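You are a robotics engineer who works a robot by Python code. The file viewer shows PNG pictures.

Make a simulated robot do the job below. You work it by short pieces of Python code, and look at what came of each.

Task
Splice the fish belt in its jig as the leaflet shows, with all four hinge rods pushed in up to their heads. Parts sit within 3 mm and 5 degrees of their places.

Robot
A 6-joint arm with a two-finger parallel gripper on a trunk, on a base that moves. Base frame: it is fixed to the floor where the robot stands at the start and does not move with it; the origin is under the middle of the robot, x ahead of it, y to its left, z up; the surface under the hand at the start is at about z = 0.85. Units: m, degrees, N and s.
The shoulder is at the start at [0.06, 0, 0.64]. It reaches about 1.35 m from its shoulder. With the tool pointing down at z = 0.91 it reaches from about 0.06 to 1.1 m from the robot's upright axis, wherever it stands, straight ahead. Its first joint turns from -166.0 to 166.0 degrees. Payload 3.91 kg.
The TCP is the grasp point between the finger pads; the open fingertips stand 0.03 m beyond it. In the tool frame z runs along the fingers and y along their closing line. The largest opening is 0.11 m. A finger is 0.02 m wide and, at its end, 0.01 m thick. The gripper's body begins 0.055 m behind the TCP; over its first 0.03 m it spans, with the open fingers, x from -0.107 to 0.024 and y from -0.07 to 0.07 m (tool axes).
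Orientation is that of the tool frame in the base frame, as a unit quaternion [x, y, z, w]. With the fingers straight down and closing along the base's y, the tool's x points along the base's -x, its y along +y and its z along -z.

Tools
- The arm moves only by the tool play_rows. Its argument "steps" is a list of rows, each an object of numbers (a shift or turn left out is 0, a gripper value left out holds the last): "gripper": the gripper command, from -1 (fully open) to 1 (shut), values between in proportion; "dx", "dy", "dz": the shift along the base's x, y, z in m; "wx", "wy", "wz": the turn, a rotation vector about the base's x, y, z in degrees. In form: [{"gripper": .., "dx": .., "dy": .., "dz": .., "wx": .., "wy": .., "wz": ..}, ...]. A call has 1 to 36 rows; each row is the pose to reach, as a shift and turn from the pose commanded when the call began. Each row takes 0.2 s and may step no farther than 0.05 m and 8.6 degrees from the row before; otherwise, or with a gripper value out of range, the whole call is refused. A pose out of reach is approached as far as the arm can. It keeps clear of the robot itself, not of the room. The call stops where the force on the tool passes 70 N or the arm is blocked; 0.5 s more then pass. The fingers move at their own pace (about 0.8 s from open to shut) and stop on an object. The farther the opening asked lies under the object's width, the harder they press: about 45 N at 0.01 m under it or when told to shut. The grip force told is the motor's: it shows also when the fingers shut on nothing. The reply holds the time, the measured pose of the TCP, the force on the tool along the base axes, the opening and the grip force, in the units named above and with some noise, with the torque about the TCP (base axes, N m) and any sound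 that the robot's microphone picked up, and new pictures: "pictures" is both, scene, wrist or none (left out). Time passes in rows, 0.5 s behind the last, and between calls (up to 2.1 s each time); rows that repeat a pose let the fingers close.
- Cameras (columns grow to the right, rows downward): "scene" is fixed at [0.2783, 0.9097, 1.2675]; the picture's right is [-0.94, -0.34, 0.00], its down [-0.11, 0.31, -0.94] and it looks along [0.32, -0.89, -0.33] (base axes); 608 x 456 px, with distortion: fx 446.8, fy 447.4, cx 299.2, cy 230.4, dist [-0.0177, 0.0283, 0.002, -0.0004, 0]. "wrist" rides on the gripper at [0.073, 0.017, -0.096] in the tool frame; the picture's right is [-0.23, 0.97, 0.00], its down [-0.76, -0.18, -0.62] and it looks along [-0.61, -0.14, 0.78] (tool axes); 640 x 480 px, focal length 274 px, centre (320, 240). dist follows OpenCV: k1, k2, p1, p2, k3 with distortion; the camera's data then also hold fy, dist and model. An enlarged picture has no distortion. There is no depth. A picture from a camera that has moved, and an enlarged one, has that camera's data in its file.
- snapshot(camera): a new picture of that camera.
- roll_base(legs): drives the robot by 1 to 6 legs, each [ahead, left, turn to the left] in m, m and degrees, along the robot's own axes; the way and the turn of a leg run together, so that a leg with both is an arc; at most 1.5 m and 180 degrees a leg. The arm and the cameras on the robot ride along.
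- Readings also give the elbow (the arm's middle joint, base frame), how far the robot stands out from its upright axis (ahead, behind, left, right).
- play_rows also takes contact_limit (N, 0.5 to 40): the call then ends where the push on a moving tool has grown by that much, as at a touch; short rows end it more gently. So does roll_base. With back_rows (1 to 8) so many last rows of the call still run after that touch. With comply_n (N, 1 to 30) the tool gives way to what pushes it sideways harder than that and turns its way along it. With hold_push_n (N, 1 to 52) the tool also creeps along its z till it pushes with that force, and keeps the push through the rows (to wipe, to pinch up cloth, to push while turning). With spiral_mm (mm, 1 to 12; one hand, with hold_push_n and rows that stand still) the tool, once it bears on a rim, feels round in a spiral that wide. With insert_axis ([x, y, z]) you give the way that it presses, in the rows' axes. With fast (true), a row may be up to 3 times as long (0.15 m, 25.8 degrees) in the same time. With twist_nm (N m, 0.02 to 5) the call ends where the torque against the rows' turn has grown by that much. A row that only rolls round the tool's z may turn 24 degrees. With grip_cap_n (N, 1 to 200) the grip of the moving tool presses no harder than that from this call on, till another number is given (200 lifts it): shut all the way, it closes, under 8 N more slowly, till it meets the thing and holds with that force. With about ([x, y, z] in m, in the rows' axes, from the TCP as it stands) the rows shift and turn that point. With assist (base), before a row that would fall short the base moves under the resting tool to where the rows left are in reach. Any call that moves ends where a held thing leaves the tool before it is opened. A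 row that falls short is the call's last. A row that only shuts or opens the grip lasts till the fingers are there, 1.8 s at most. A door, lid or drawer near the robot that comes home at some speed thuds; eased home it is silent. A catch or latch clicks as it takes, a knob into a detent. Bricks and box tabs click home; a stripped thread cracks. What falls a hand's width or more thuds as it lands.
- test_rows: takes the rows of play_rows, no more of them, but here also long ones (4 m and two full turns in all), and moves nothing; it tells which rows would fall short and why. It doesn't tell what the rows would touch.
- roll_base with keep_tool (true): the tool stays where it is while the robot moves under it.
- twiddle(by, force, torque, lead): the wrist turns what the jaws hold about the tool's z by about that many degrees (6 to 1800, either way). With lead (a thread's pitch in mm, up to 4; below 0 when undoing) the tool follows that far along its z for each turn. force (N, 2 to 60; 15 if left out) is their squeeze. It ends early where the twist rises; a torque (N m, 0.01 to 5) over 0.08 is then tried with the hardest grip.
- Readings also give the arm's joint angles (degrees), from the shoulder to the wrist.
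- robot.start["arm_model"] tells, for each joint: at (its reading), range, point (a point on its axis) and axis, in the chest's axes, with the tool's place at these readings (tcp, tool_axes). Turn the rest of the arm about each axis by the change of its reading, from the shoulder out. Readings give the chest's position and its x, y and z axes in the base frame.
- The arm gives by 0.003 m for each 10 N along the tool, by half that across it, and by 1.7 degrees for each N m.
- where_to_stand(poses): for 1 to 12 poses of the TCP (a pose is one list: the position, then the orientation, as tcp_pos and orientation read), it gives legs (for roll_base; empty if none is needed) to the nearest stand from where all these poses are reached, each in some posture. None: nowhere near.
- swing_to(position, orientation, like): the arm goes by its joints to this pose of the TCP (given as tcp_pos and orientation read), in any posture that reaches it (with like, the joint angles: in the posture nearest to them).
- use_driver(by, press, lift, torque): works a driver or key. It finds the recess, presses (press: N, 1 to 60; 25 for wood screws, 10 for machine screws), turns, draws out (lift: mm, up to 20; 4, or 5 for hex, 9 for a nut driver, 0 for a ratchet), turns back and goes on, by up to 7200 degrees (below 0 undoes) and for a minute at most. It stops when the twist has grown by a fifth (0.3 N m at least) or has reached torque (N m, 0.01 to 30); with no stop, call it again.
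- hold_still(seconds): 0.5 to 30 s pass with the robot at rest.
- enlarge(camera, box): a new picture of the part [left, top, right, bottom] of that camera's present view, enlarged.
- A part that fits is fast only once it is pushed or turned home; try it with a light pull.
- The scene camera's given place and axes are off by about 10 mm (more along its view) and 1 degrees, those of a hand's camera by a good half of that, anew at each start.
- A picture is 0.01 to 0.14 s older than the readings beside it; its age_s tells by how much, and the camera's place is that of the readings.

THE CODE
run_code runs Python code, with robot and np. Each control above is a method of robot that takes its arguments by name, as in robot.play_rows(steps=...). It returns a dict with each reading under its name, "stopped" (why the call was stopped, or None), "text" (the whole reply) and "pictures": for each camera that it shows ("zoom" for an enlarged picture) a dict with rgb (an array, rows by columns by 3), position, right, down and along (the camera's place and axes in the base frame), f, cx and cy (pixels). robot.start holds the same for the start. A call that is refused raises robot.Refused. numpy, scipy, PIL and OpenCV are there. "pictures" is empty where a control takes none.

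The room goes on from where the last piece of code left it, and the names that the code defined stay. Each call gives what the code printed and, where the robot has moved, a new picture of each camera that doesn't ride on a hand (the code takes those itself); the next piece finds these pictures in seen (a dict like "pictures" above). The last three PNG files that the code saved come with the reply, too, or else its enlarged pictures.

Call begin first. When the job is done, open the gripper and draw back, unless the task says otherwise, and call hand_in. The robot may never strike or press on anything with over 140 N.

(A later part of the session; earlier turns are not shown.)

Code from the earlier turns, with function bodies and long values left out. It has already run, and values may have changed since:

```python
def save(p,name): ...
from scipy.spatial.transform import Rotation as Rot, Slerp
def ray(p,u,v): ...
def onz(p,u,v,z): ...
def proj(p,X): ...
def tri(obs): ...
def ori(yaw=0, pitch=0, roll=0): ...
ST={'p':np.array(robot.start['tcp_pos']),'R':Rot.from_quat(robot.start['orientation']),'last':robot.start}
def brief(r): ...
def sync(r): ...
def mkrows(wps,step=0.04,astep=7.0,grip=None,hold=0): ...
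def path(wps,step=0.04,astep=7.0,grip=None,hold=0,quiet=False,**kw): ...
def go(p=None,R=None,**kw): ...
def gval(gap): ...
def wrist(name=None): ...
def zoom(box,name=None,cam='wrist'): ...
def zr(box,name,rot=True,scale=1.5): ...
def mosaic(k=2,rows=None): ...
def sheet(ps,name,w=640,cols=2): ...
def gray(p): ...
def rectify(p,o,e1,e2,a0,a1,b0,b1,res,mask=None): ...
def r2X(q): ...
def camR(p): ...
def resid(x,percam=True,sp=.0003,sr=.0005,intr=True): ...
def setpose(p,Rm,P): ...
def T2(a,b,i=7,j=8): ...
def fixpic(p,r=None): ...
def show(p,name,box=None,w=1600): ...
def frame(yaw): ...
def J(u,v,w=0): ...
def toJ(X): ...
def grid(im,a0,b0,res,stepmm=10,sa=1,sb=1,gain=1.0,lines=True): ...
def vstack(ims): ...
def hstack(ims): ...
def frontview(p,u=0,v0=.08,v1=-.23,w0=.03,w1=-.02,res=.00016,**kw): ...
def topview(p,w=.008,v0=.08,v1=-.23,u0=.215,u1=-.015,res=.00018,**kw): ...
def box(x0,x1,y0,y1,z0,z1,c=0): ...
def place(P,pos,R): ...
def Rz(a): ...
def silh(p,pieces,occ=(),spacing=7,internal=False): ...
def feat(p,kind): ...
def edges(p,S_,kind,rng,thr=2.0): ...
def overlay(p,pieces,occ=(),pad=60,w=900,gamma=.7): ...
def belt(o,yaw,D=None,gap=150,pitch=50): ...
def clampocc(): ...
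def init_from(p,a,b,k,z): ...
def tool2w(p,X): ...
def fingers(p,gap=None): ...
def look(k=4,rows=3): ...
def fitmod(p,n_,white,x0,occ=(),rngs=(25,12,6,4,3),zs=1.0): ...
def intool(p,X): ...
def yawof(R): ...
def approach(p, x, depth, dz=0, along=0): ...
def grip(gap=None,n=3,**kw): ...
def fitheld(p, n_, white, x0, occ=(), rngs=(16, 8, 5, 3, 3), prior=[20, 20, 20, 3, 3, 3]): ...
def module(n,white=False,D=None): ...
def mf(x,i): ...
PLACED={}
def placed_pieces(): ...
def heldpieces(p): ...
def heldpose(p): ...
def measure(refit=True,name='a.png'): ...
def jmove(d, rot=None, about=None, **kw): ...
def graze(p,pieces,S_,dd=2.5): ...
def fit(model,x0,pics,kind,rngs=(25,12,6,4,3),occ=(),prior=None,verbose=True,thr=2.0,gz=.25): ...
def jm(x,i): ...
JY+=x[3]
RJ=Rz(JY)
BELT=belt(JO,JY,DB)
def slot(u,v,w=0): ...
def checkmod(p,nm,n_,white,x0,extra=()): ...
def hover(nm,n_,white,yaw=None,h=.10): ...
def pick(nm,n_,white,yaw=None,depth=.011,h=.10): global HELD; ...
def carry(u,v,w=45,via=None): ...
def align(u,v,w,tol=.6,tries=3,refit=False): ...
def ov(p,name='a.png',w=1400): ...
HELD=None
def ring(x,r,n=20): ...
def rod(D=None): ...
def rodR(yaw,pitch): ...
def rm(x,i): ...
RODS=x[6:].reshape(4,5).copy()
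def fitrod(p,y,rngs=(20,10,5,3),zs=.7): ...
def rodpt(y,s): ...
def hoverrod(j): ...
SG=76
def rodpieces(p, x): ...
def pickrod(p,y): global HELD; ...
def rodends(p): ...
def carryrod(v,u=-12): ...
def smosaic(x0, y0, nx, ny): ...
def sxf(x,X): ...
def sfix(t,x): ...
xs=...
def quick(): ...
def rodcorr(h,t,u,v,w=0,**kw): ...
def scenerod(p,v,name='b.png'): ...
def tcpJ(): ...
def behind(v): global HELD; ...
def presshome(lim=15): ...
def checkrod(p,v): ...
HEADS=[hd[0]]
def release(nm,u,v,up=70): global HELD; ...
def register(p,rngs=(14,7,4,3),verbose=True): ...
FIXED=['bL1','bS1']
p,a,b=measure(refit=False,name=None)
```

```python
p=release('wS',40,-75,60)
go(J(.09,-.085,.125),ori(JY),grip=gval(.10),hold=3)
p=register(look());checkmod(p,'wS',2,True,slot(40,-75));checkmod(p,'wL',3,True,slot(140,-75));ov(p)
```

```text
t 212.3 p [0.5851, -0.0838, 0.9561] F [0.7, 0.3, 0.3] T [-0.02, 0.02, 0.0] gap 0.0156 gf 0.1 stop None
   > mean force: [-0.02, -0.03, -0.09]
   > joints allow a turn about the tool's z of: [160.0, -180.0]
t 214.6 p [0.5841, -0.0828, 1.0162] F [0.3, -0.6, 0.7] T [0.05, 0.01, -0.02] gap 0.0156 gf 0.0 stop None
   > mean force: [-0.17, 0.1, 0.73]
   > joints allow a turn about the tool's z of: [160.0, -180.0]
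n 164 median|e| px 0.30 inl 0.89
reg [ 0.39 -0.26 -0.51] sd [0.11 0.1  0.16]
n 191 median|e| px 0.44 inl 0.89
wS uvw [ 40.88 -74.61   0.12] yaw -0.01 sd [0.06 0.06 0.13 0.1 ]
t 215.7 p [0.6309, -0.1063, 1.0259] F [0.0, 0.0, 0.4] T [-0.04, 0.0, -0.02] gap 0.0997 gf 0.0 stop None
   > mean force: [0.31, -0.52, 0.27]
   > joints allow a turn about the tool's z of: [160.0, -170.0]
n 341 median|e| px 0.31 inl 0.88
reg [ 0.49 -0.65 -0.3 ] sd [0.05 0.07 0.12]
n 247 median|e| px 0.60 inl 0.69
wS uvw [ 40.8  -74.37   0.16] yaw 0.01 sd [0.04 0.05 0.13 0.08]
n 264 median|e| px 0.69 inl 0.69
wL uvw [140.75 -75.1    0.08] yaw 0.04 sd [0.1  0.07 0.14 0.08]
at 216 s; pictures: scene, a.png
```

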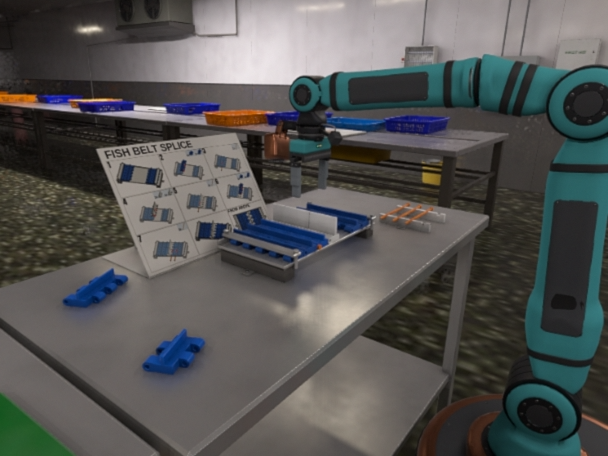

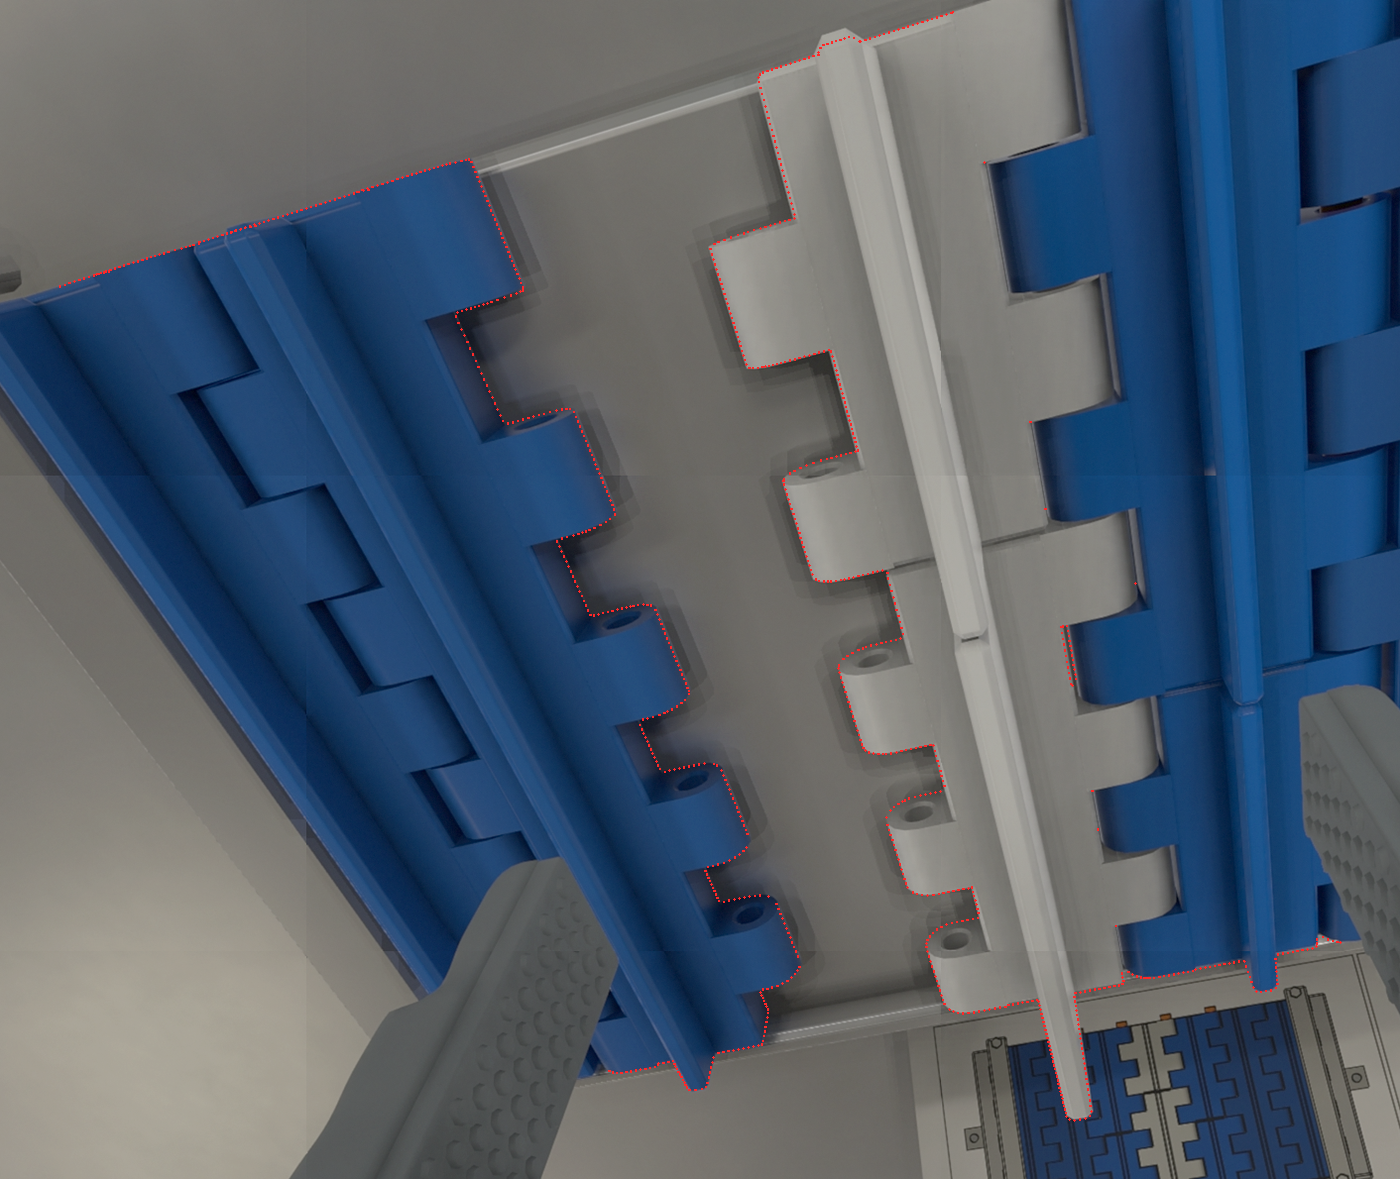

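```python
def hoverrod(j):
    y=RODS[j].copy();y[2]=874.5;y[1]-=.8;q=rodpt(y,SG)
    path([([ST['p'][0],ST['p'][1],max(1.04,ST['p'][2])],None),([q[0],q[1],1.04],ori(y[3])),([q[0],q[1],.96],None)],grip=gval(.019),hold=3,step=.045,astep=8)
    p=look();y,Pn=fitrod(p,y);print(y,intool(p,rodpt(y,SG))*1000);return p,y,Pn
p,y,Pn=hoverrod(1)
assert np.linalg.norm(y[:2]-RODS[1][:2])<4
pickrod(p,y)
```

```text
t 220.1 p [0.3847, -0.4574, 0.9631] F [-0.7, 0.7, -0.5] T [-0.02, 0.0, -0.01] gap 0.0196 gf 0.0 stop None
   > mean force: [0.15, -0.13, -0.42]
   > joints allow a turn about the tool's z of: [300.0, -40.0]
n 209 median|e| px 0.32 inl 0.68
[ 364.6088 -530.4841  874.4988   73.8345    0.0254] [ 1.2192 -0.6057 88.5398]
t 222.5 p [0.3841, -0.4567, 0.8927] F [0.7, 0.2, -0.1] T [-0.04, -0.01, 0.01] gap 0.0196 gf 0.1 stop None
   > mean force: [-0.12, -0.21, -0.43]
   > joints allow a turn about the tool's z of: [300.0, -40.0]
n 271 median|e| px 0.67 inl 0.59
[ 364.239  -530.104   873.9293   74.0457    0.0219] [ 0.2097 -0.8629 18.7652] tool rot [-0.165   0.2538 -0.0282]
t 223.2 p [0.385, -0.4587, 0.892] F [-0.1, -0.6, -0.2] T [0.01, 0.01, -0.04] gap 0.0196 gf 0.2 stop None
   > mean force: [-0.21, 0.36, -0.07]
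   > joints allow a turn about the tool's z of: [300.0, -40.0]
n 250 median|e| px 0.61 inl 0.66
[ 364.1051 -530.8317  873.5134   73.9979    0.0186] [-0.4217  0.2811 18.1513]
t 224.2 p [0.3857, -0.4569, 0.8925] F [0.0, -0.2, -0.1] T [0.0, -0.01, 0.01] gap 0.0057 gf 44.2 stop None
   > mean force: [-0.18, 0.31, -0.11]
   > joints allow a turn about the tool's z of: [300.0, -40.0]
t 226.6 p [0.3852, -0.4597, 0.9932] F [-0.3, 0.2, -0.1] T [0.0, -0.01, -0.02] gap 0.0057 gf 44.8 stop None
   > mean force: [0.05, 0.03, 0.93]
   > joints allow a turn about the tool's z of: [300.0, -40.0]
n 155 median|e| px 0.30 inl 0.83
in hand [75.7172 -0.6056 21.2001 -0.0777  0.3156] before [75.5762  0.003  18.6546] 0.3794822126968515 sd [0.0426 0.1167 0.672  0.0847 0.294 ]
at 227 s; pictures: scene, a.png
```

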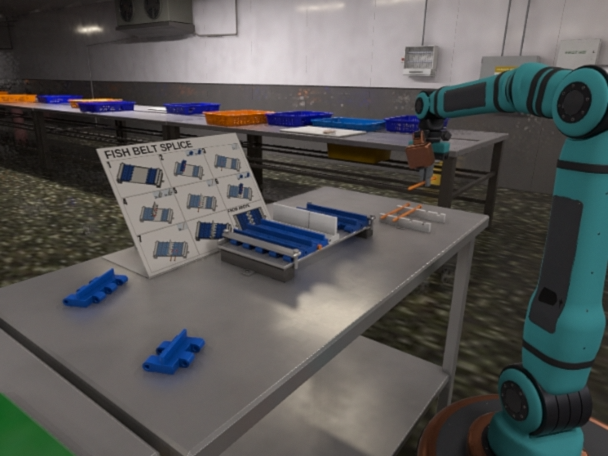

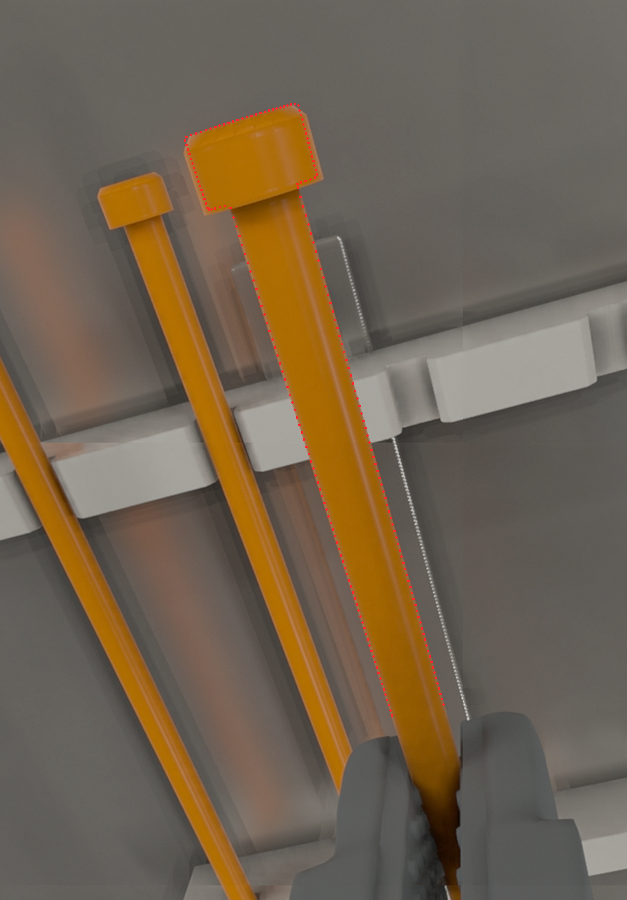

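```python
HELD['x']=np.array([75.7,-.2,18.6,0,.38])
ts2=[zoom([290,190,390,265],cam='scene'),zoom([215,200,315,275],cam='scene')]
wh=[q for k_,v in PLACED.items() if k_[0]=='w' for q in v];SB=BELT+PLACED['bL1']+PLACED['bS1']
xs0=xs.copy()
xs=fit(lambda x,i:[sxf(x,q) for q in SB],xs,ts2,'blue',rngs=(5,3,3),occ=[sxf(xs,q) for q in clampocc()+wh+HEADS],prior=[3,3,3,.1,.1,.1],gz=0.1);print(xs-xs0,fit.sd)
overlay(sfix(ts2[0],xs),SB+wh+HEADS,clampocc(),w=1400).save('a.png')
carryrod(-50)
p=quick();y=scenerod(p,-50)
```

```text
n 120 median|e| px 0.40 inl 0.77
[-0.3226 -0.9774  0.5182 -0.0521  0.0604  0.0116] [0.6828 1.4427 0.6818 0.0634 0.0711 0.0852]
t 233.2 p [0.4259, -0.0109, 0.9182] F [0.3, 0.0, -0.5] T [-0.01, -0.02, 0.02] gap 0.0057 gf 45.2 stop None
   > mean force: [0.04, 0.16, -0.12]
   > joints allow a turn about the tool's z of: [150.0, -180.0]
kin head [-208.89  -48.72    0.64] tip [-12.36 -48.53   1.46] | scene says tip du,dw,dpitch [-0.01  0.4   0.08]
at 233 s; pictures: scene, a.png, b.png
```

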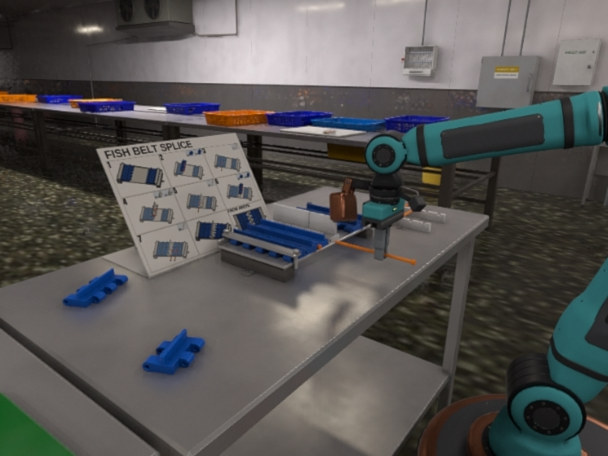

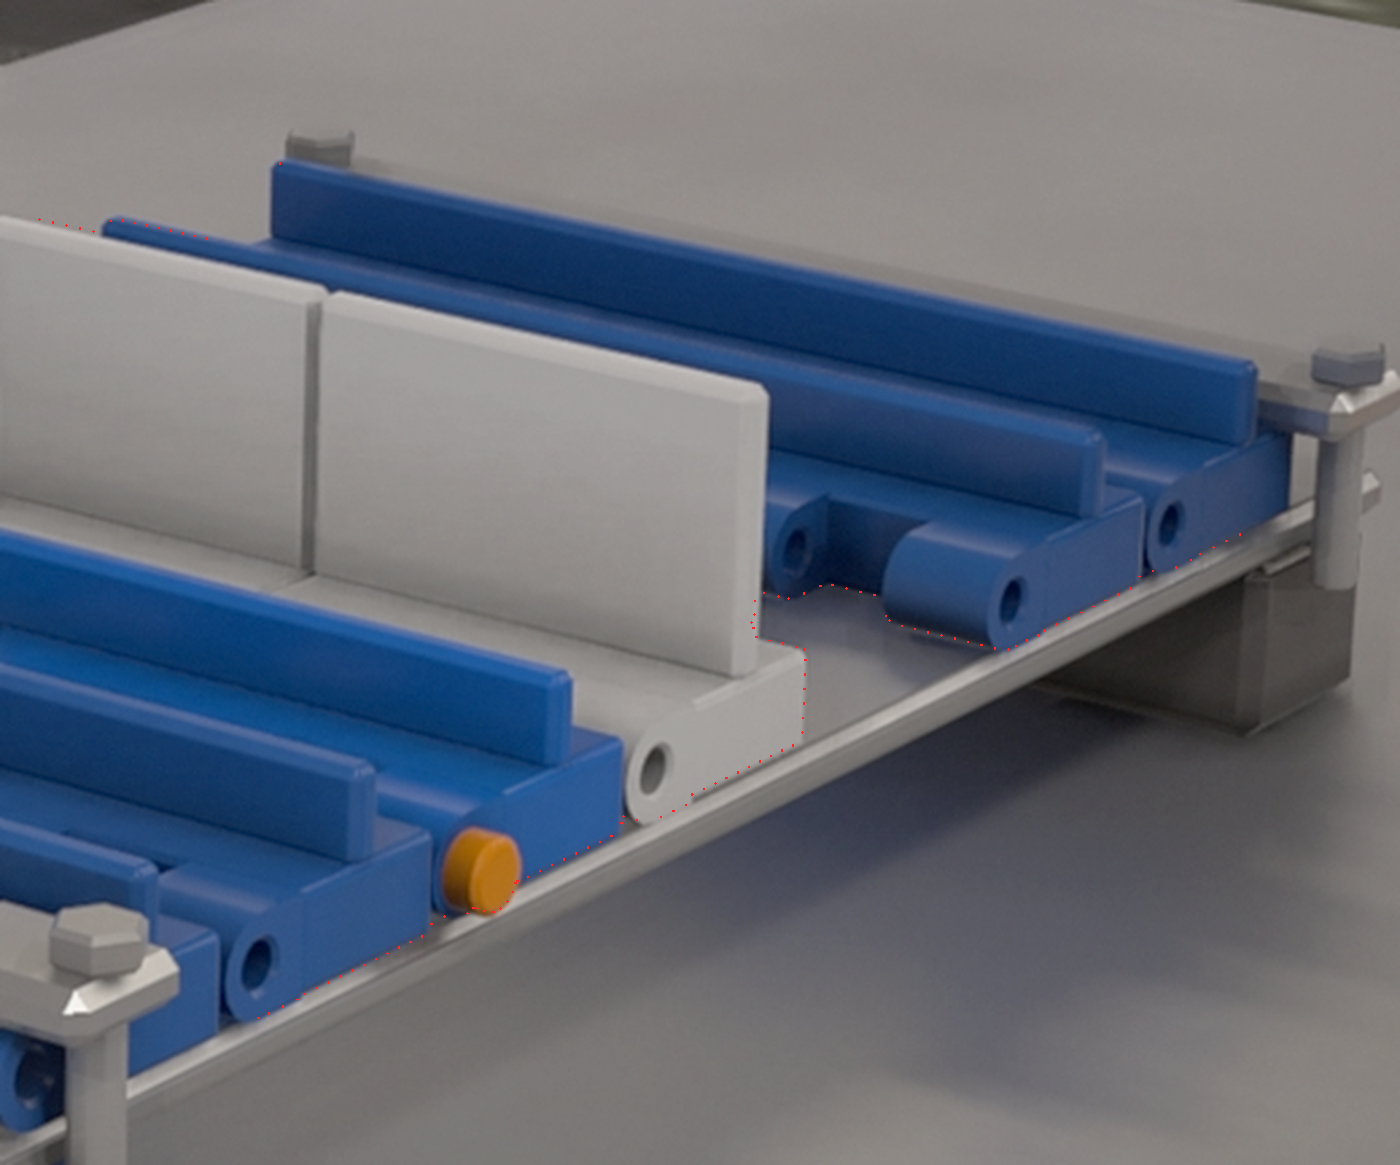

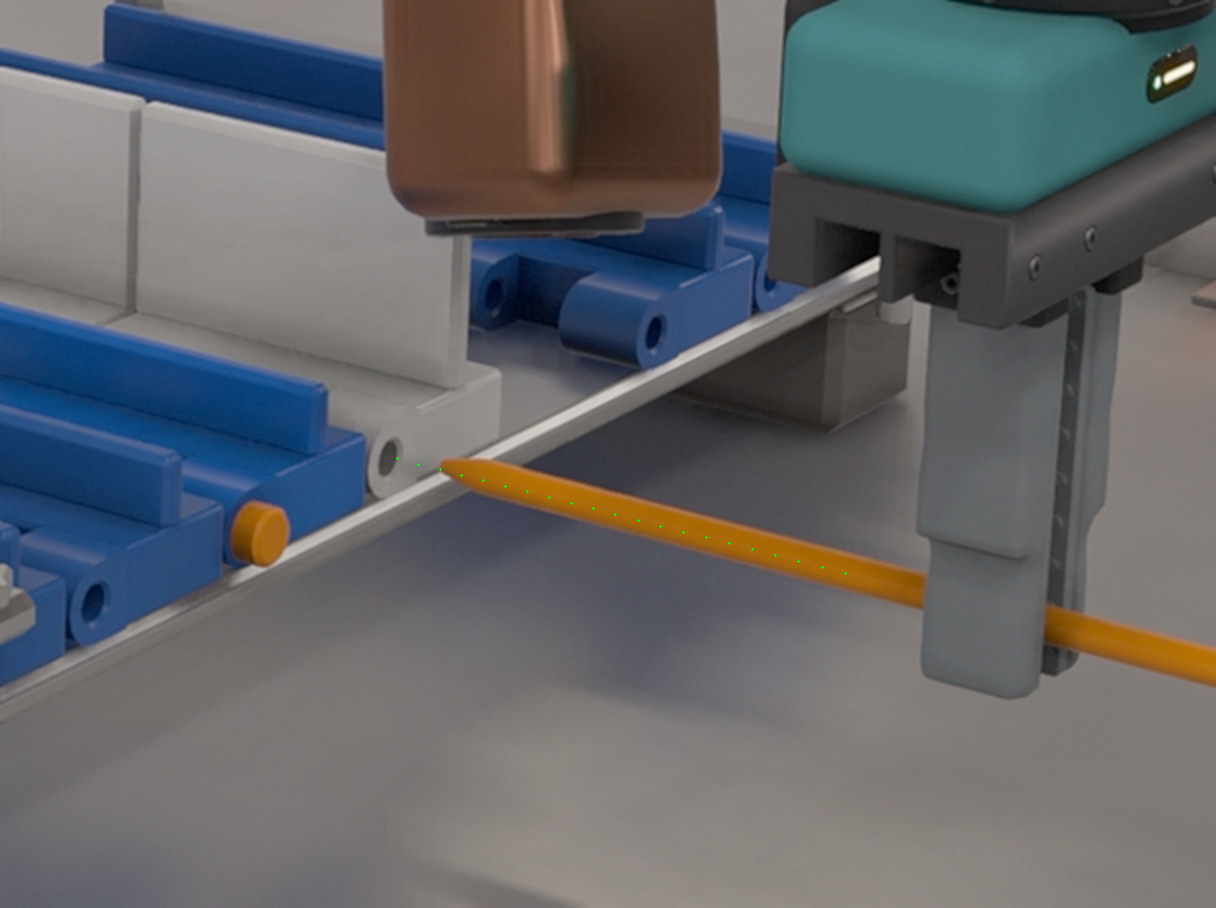

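```python
h,t=rodends(p);t[2]+=y[1]*.7;h[2]+=y[1]*.7-np.radians(y[2])*196*.7
rodcorr(h,t,-3,-49.8,0.1,contact_limit=4,step=.004)
p=quick();y=scenerod(p,-50)
```

```text
t 234.6 p [0.4346, -0.0133, 0.9169] F [-0.5, -0.4, -0.5] T [0.01, -0.03, 0.01] gap 0.0057 gf 44.9 stop None
   > mean force: [-0.31, 0.04, 0.15]
   > joints allow a turn about the tool's z of: [150.0, -180.0]
kin head [-199.95  -50.     -0.4 ] tip [ -3.42 -49.86   0.42] | scene says tip du,dw,dpitch [0.29 0.77 0.1 ]
at 235 s; pictures: scene, b.png
```

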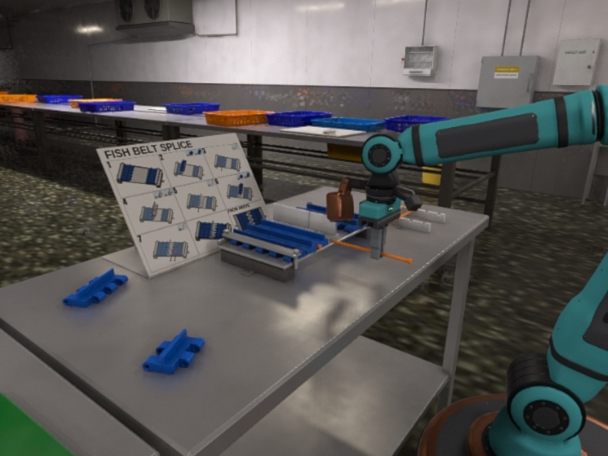

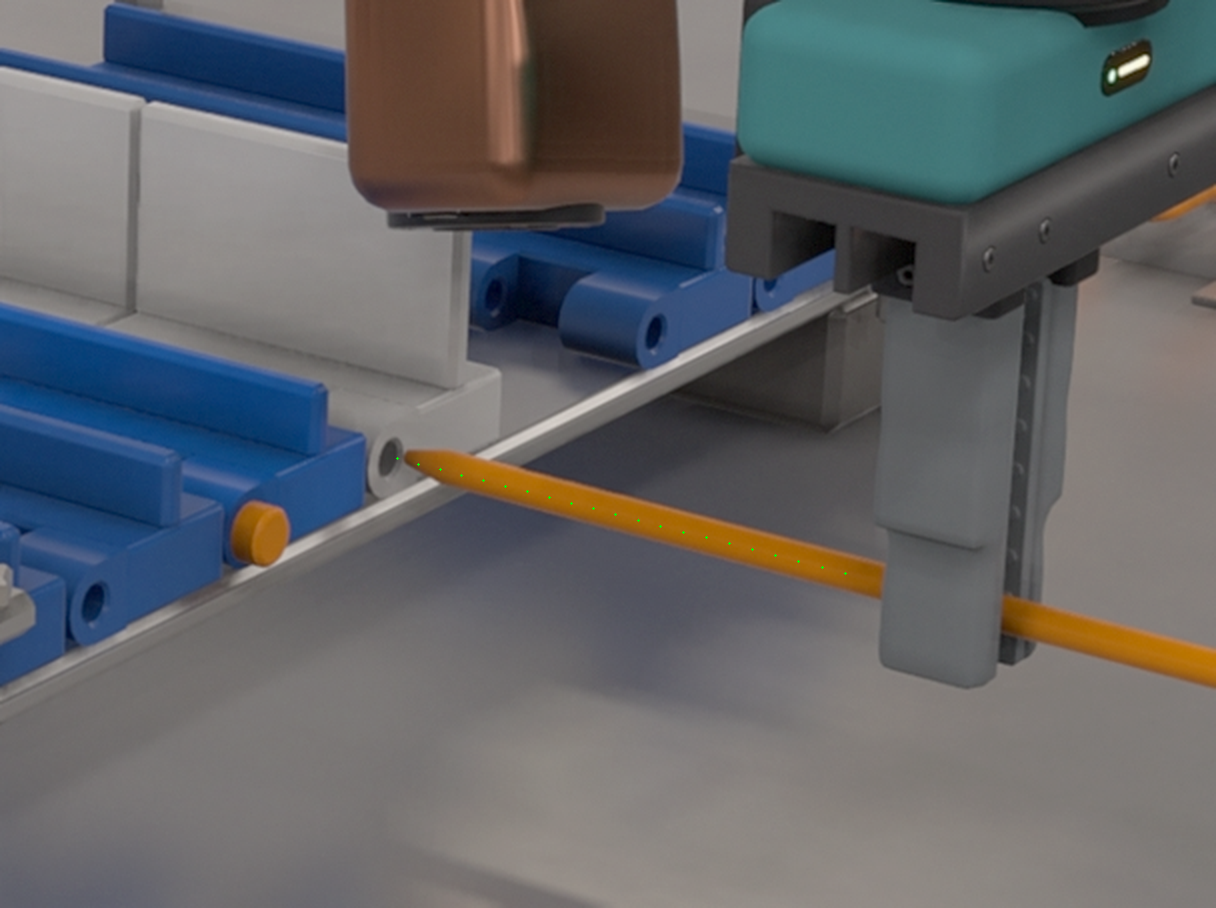

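```python
Q=Rot.from_rotvec(RJ.apply([0,.35,0]),degrees=True)
r=path([(ST['p']+RJ.apply([.002,0,-.0003]),Q*ST['R']),(ST['p']+RJ.apply([.038,0,-.0003]),None)],step=.003,contact_limit=6,hold=2)
p=quick();y=scenerod(p,-50)
```

```text
t 237.9 p [0.472, -0.0267, 0.917] F [0.0, -0.2, -1.0] T [0.01, 0.02, -0.01] gap 0.0057 gf 45.3 stop None
   > mean force: [0.05, 0.23, 0.16]
   > joints allow a turn about the tool's z of: [160.0, -180.0]
kin head [-160.72  -50.97    0.54] tip [ 35.81 -50.82  -0.13] | scene says tip du,dw,dpitch [-0.11 -0.19  0.13]
at 238 s; pictures: scene, b.png
```

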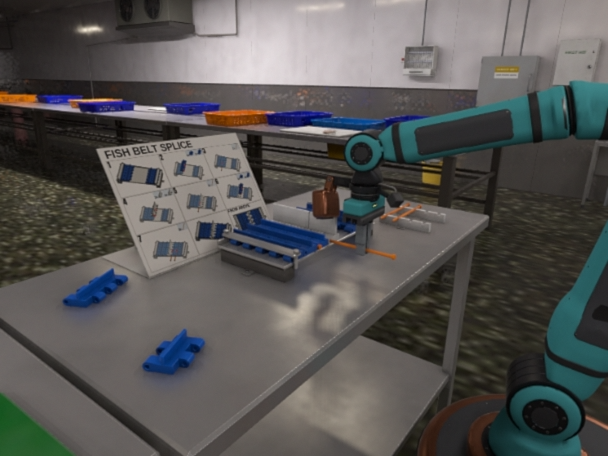

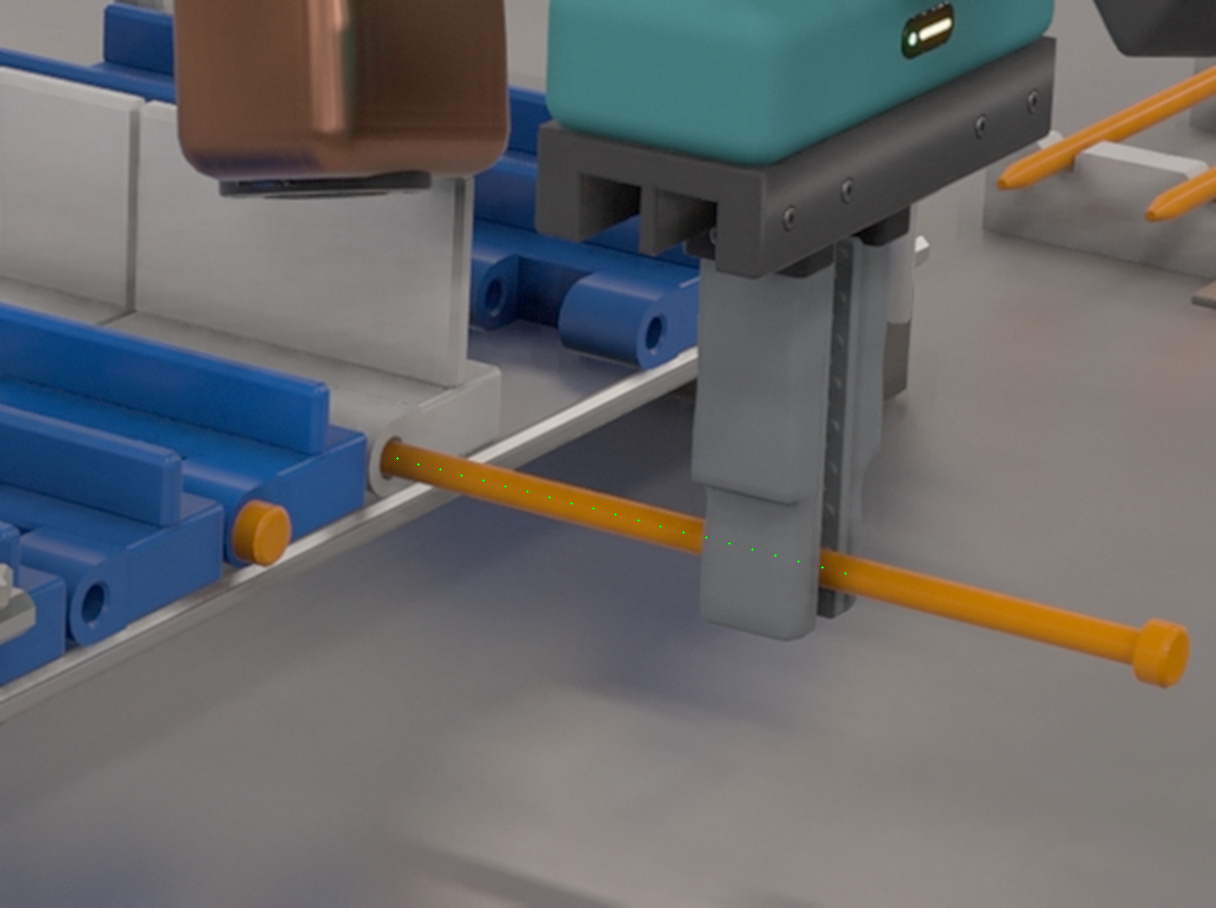

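```python
r=path([(ST['p']+RJ.apply([.0645,.0003,0]),None)],step=.003,contact_limit=8,hold=2)
p=quick();y=scenerod(p,-50)
if not r['stopped']:
    p,y,Pn=behind(-50);zoom([305,200,406,276],'a.png',cam='scene')
```

```text
t 242.9 p [0.5322, -0.0441, 0.9165] F [0.2, -0.1, 0.7] T [-0.05, -0.04, -0.05] gap 0.0057 gf 45.2 stop None
   > mean force: [-0.33, -0.03, 0.28]
   > joints allow a turn about the tool's z of: [160.0, -180.0]
kin head [-97.42 -51.3   -0.09] tip [ 99.11 -51.22  -0.81] | scene says tip du,dw,dpitch [ 0.94 -1.09 -0.21]
t 243.9 p [0.5322, -0.0445, 0.9164] F [-0.2, -0.5, -0.7] T [-0.04, -0.01, 0.04] gap 0.0244 gf 0.1 stop None
   > mean force: [0.14, -0.01, 0.24]
   > joints allow a turn about the tool's z of: [160.0, -180.0]
t 249.2 p [0.4355, -0.0131, 0.9205] F [-0.3, -0.7, 0.6] T [0.0, -0.01, -0.03] gap 0.0244 gf 0.0 stop None
   > joints allow a turn about the tool's z of: [150.0, -180.0]
n 55 median|e| px 0.41 inl 0.73
head at [-96.7794 -49.9883  -0.0183] yaw 0.04906871871413543 tcp [-123.6339  -48.8938   21.8987]
at 249 s; pictures: scene, b.png, a.png
```

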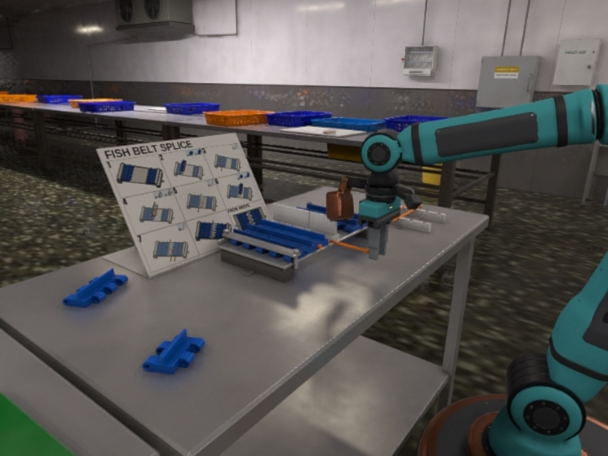

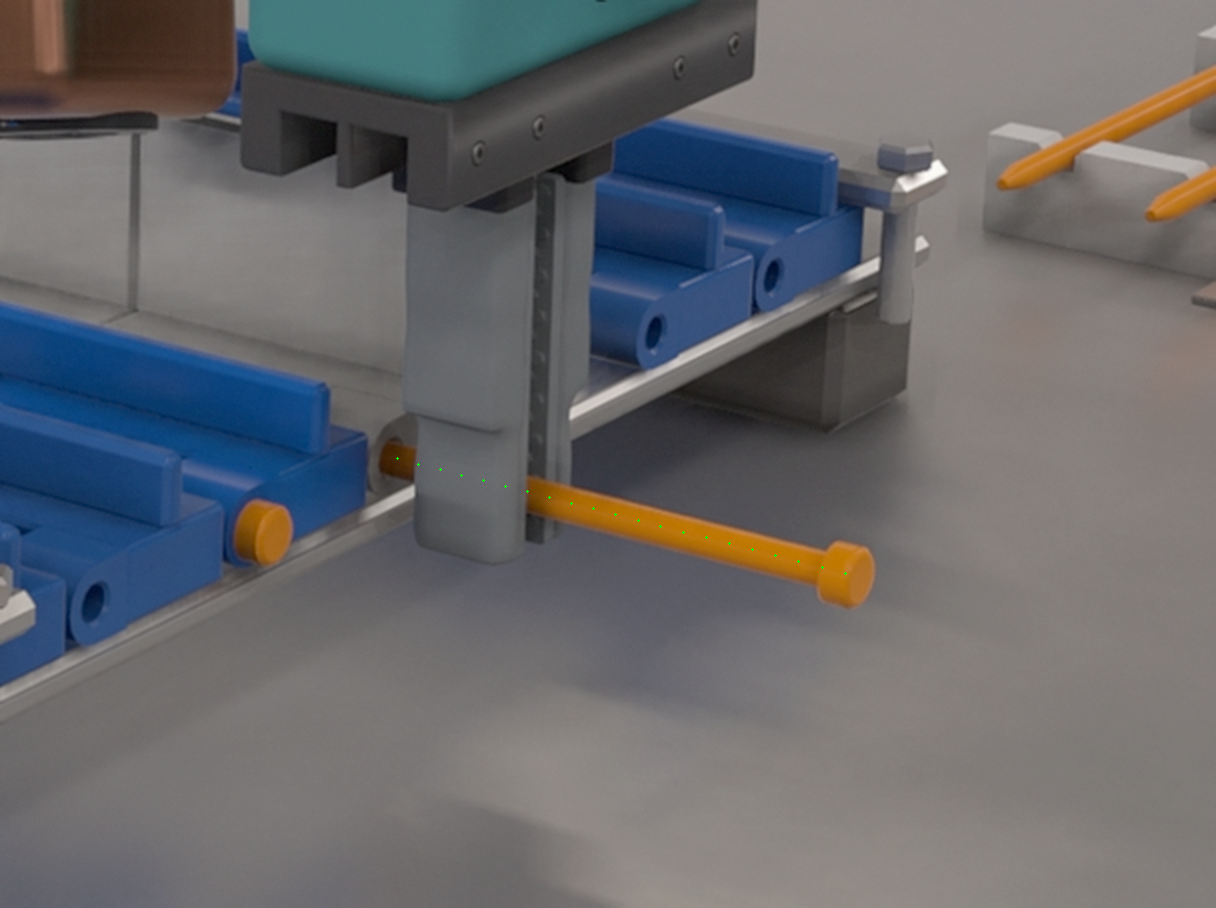

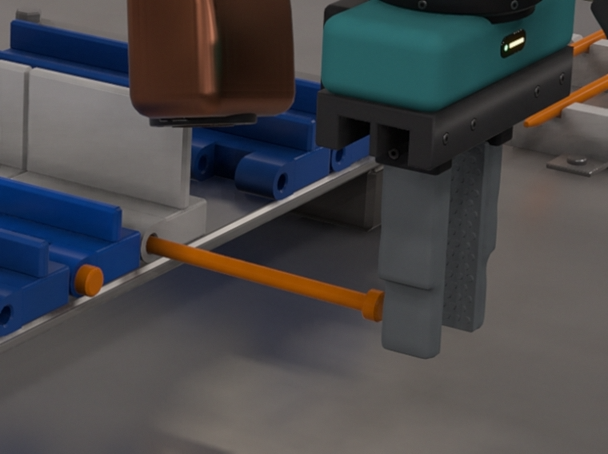

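```python
def pushin(v):
    grip(n=4);a=tcpJ()
    r=jmove([-14-a[0],v-a[1],22.5-a[2]],step=.004,contact_limit=10,hold=1);a=tcpJ();print(a)
    return a[0]>-18
if pushin(-50):
    presshome()
    path([(J(-.04,-.05,.10),None),(J(.05,-.075,.125),None)],grip=gval(.10),hold=3)
    p=register(look());HEADS=checkrod(p,0)+checkrod(p,-50)
    for nm,n_,w_,u_,v_ in [('bL1',3,False,60,-25),('wS',2,True,40,-75),('wL',3,True,140,-75)]: checkmod(p,nm,n_,w_,slot(u_,v_),HEADS)
    overlay(p,BELT+placed_pieces()+HEADS,fingers(p)+clampocc(),w=1600).save('a.png')
z=zoom([290,205,391,281],'b.png',cam='scene')
```

```text
t 250.3 p [0.4354, -0.0134, 0.9206] F [0.3, -1.1, 0.0] T [0.0, -0.02, -0.01] gap 0.0 gf 30.8 stop None
   > mean force: [-0.07, -0.13, 0.23]
   > joints allow a turn about the tool's z of: [150.0, -180.0]
t 256.4 p [0.5392, -0.0436, 0.9207] F [0.1, 0.3, -0.2] T [0.0, 0.01, 0.0] gap 0.0 gf 30.9 stop None
   > joints allow a turn about the tool's z of: [160.0, -180.0]
[-15.2113 -49.1134  22.3197]
t 259.6 p [0.5426, -0.0451, 0.9225] F [-12.4, 2.8, 0.5] T [0.06, 0.28, -0.02] gap 0.0 gf 31.3 stop None
   > mean force: [-11.91, 1.9, 0.69]
   > joints allow a turn about the tool's z of: [160.0, -180.0]
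[-12.6548 -49.1635  23.9862]
t 262.3 p [0.5946, -0.0883, 1.0238] F [-0.4, 0.3, 0.6] T [-0.02, 0.0, -0.01] gap 0.0998 gf 0.0 stop None
   > mean force: [0.76, -0.26, 0.32]
   > joints allow a turn about the tool's z of: [160.0, -180.0]
n 261 median|e| px 0.31 inl 0.89
reg [ 0.84 -0.54  0.34] sd [0.1  0.11 0.17]
n 32 median|e| px 0.43 inl 0.59
rod head uvw [ 0.8  -0.32  0.  ]
n 32 median|e| px 0.23 inl 0.72
rod head uvw [  1.75 -50.23   0.01]
n 1 median|e| px 0.00 inl 1.00
bL1 uvw [ 60.74 -25.     0.  ] yaw 0.22 sd [19.44 48.25  0.15 47.9 ]
n 206 median|e| px 0.51 inl 0.69
wS uvw [ 41.44 -75.35   0.11] yaw -0.36 sd [0.06 0.06 0.13 0.09]
n 198 median|e| px 0.54 inl 0.71
wL uvw [140.8  -75.46   0.05] yaw -0.14 sd [0.13 0.09 0.14 0.11]
at 262 s; pictures: scene, a.png, b.png
```

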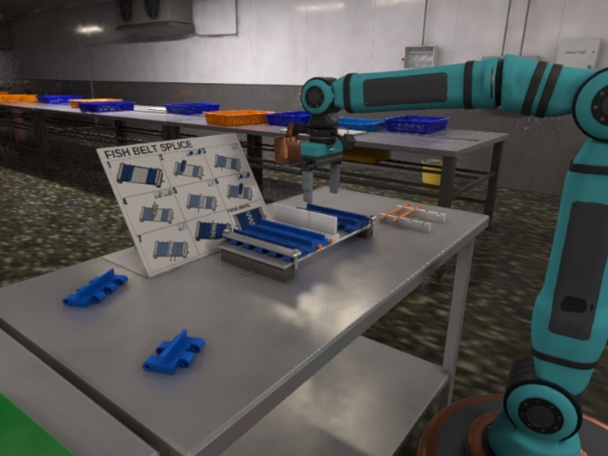

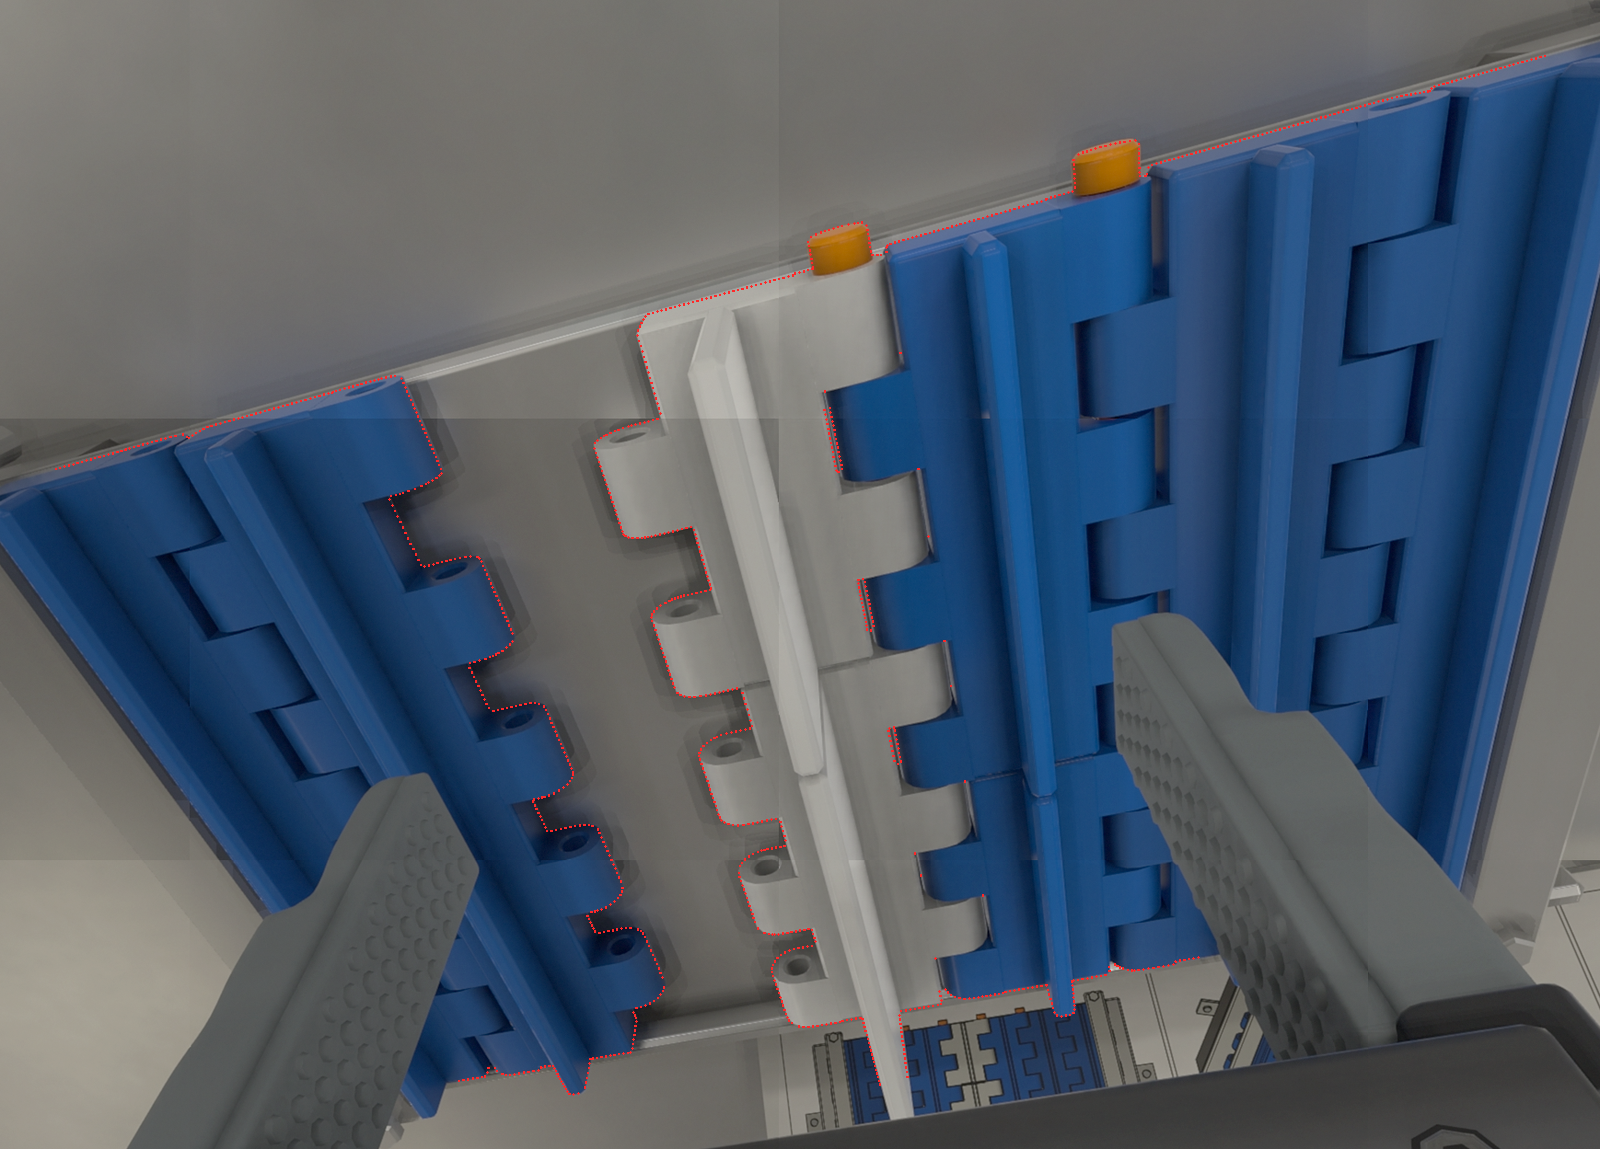

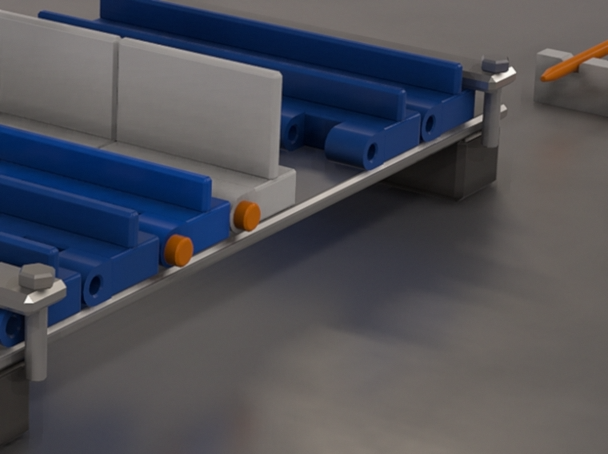

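```python
pick('bS2',2,False,yaw=-80)
carry(159.5,-125,36,via=(J(.10,.10,.135),ori(-50)))
p,a,b=measure(name=None)
p,a,b=align(159.8,-125.2,19)
ov(p,'b.png')
```

```text
n 175 median|e| px 0.23 inl 0.93
bS2 [655.9138 430.5418 858.612  -80.677 ] [-1.5014  1.322  98.1289]
t 268.6 p [0.6574, 0.431, 0.9002] F [-0.3, -0.9, -0.1] T [0.01, 0.04, 0.02] gap 0.0215 gf 0.0 stop None
   > mean force: [0.02, -0.03, -0.38]
   > joints allow a turn about the tool's z of: [50.0, -290.0]
n 163 median|e| px 0.32 inl 0.90
[656.1297 430.1133 857.9    -80.6407] [-0.4228 -1.5992 43.321 ]
t 269.6 p [0.6576, 0.4307, 0.9002] F [-1.5, 0.1, 1.9] T [0.06, -0.01, 0.02] gap 0.0047 gf 44.8 stop None
   > mean force: [-0.42, 0.24, 0.9]
   > joints allow a turn about the tool's z of: [50.0, -290.0]
t 271.8 p [0.6577, 0.4298, 1.0041] F [-0.1, 0.0, 0.1] T [-0.01, 0.03, -0.03] gap 0.0047 gf 45.2 stop None
   > mean force: [-0.07, -0.4, -0.04]
   > joints allow a turn about the tool's z of: [50.0, -280.0]
n 181 median|e| px 0.17 inl 0.99
in hand [-0.1942 -0.2688 43.1866 -0.0201  0.1312  0.0423]
t 276.6 p [0.6856, -0.1625, 0.9794] F [-0.3, 0.6, 0.0] T [0.04, 0.03, 0.0] gap 0.0047 gf 44.8 stop None
   > mean force: [-0.04, -0.05, -0.73]
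   > joints allow a turn about the tool's z of: [170.0, -170.0]
n 306 median|e| px 0.41 inl 0.78
reg [ 0.28 -0.    0.34] sd [0.06 0.05 0.07]
n 129 median|e| px 0.33 inl 0.88
in hand [-0.39 -0.29 43.43 -0.01  0.17  0.08] was [-0.19 -0.27 43.19 -0.02  0.13  0.04]
held at uvw [ 158.72 -122.75   37.04] rot [-0.3  -0.15  0.02]
n 305 median|e| px 0.42 inl 0.77
reg [ 0.28 -0.    0.34] sd [0.06 0.05 0.07]
held at uvw [ 158.72 -122.75   37.04] rot [-0.3  -0.15  0.02]
t 278.1 p [0.6856, -0.1655, 0.9599] F [0.2, -0.8, -1.7] T [0.0, 0.0, -0.02] gap 0.0047 gf 44.7 stop None
   > mean force: [0.71, 0.22, -1.03]
   > joints allow a turn about the tool's z of: [170.0, -170.0]
n 317 median|e| px 0.52 inl 0.77
reg [-0.04 -0.1  -0.41] sd [0.05 0.05 0.05]
held at uvw [ 159.39 -125.46   18.73] rot [0.05 0.39 0.01]
at 278 s; pictures: scene, a.png, b.png
```

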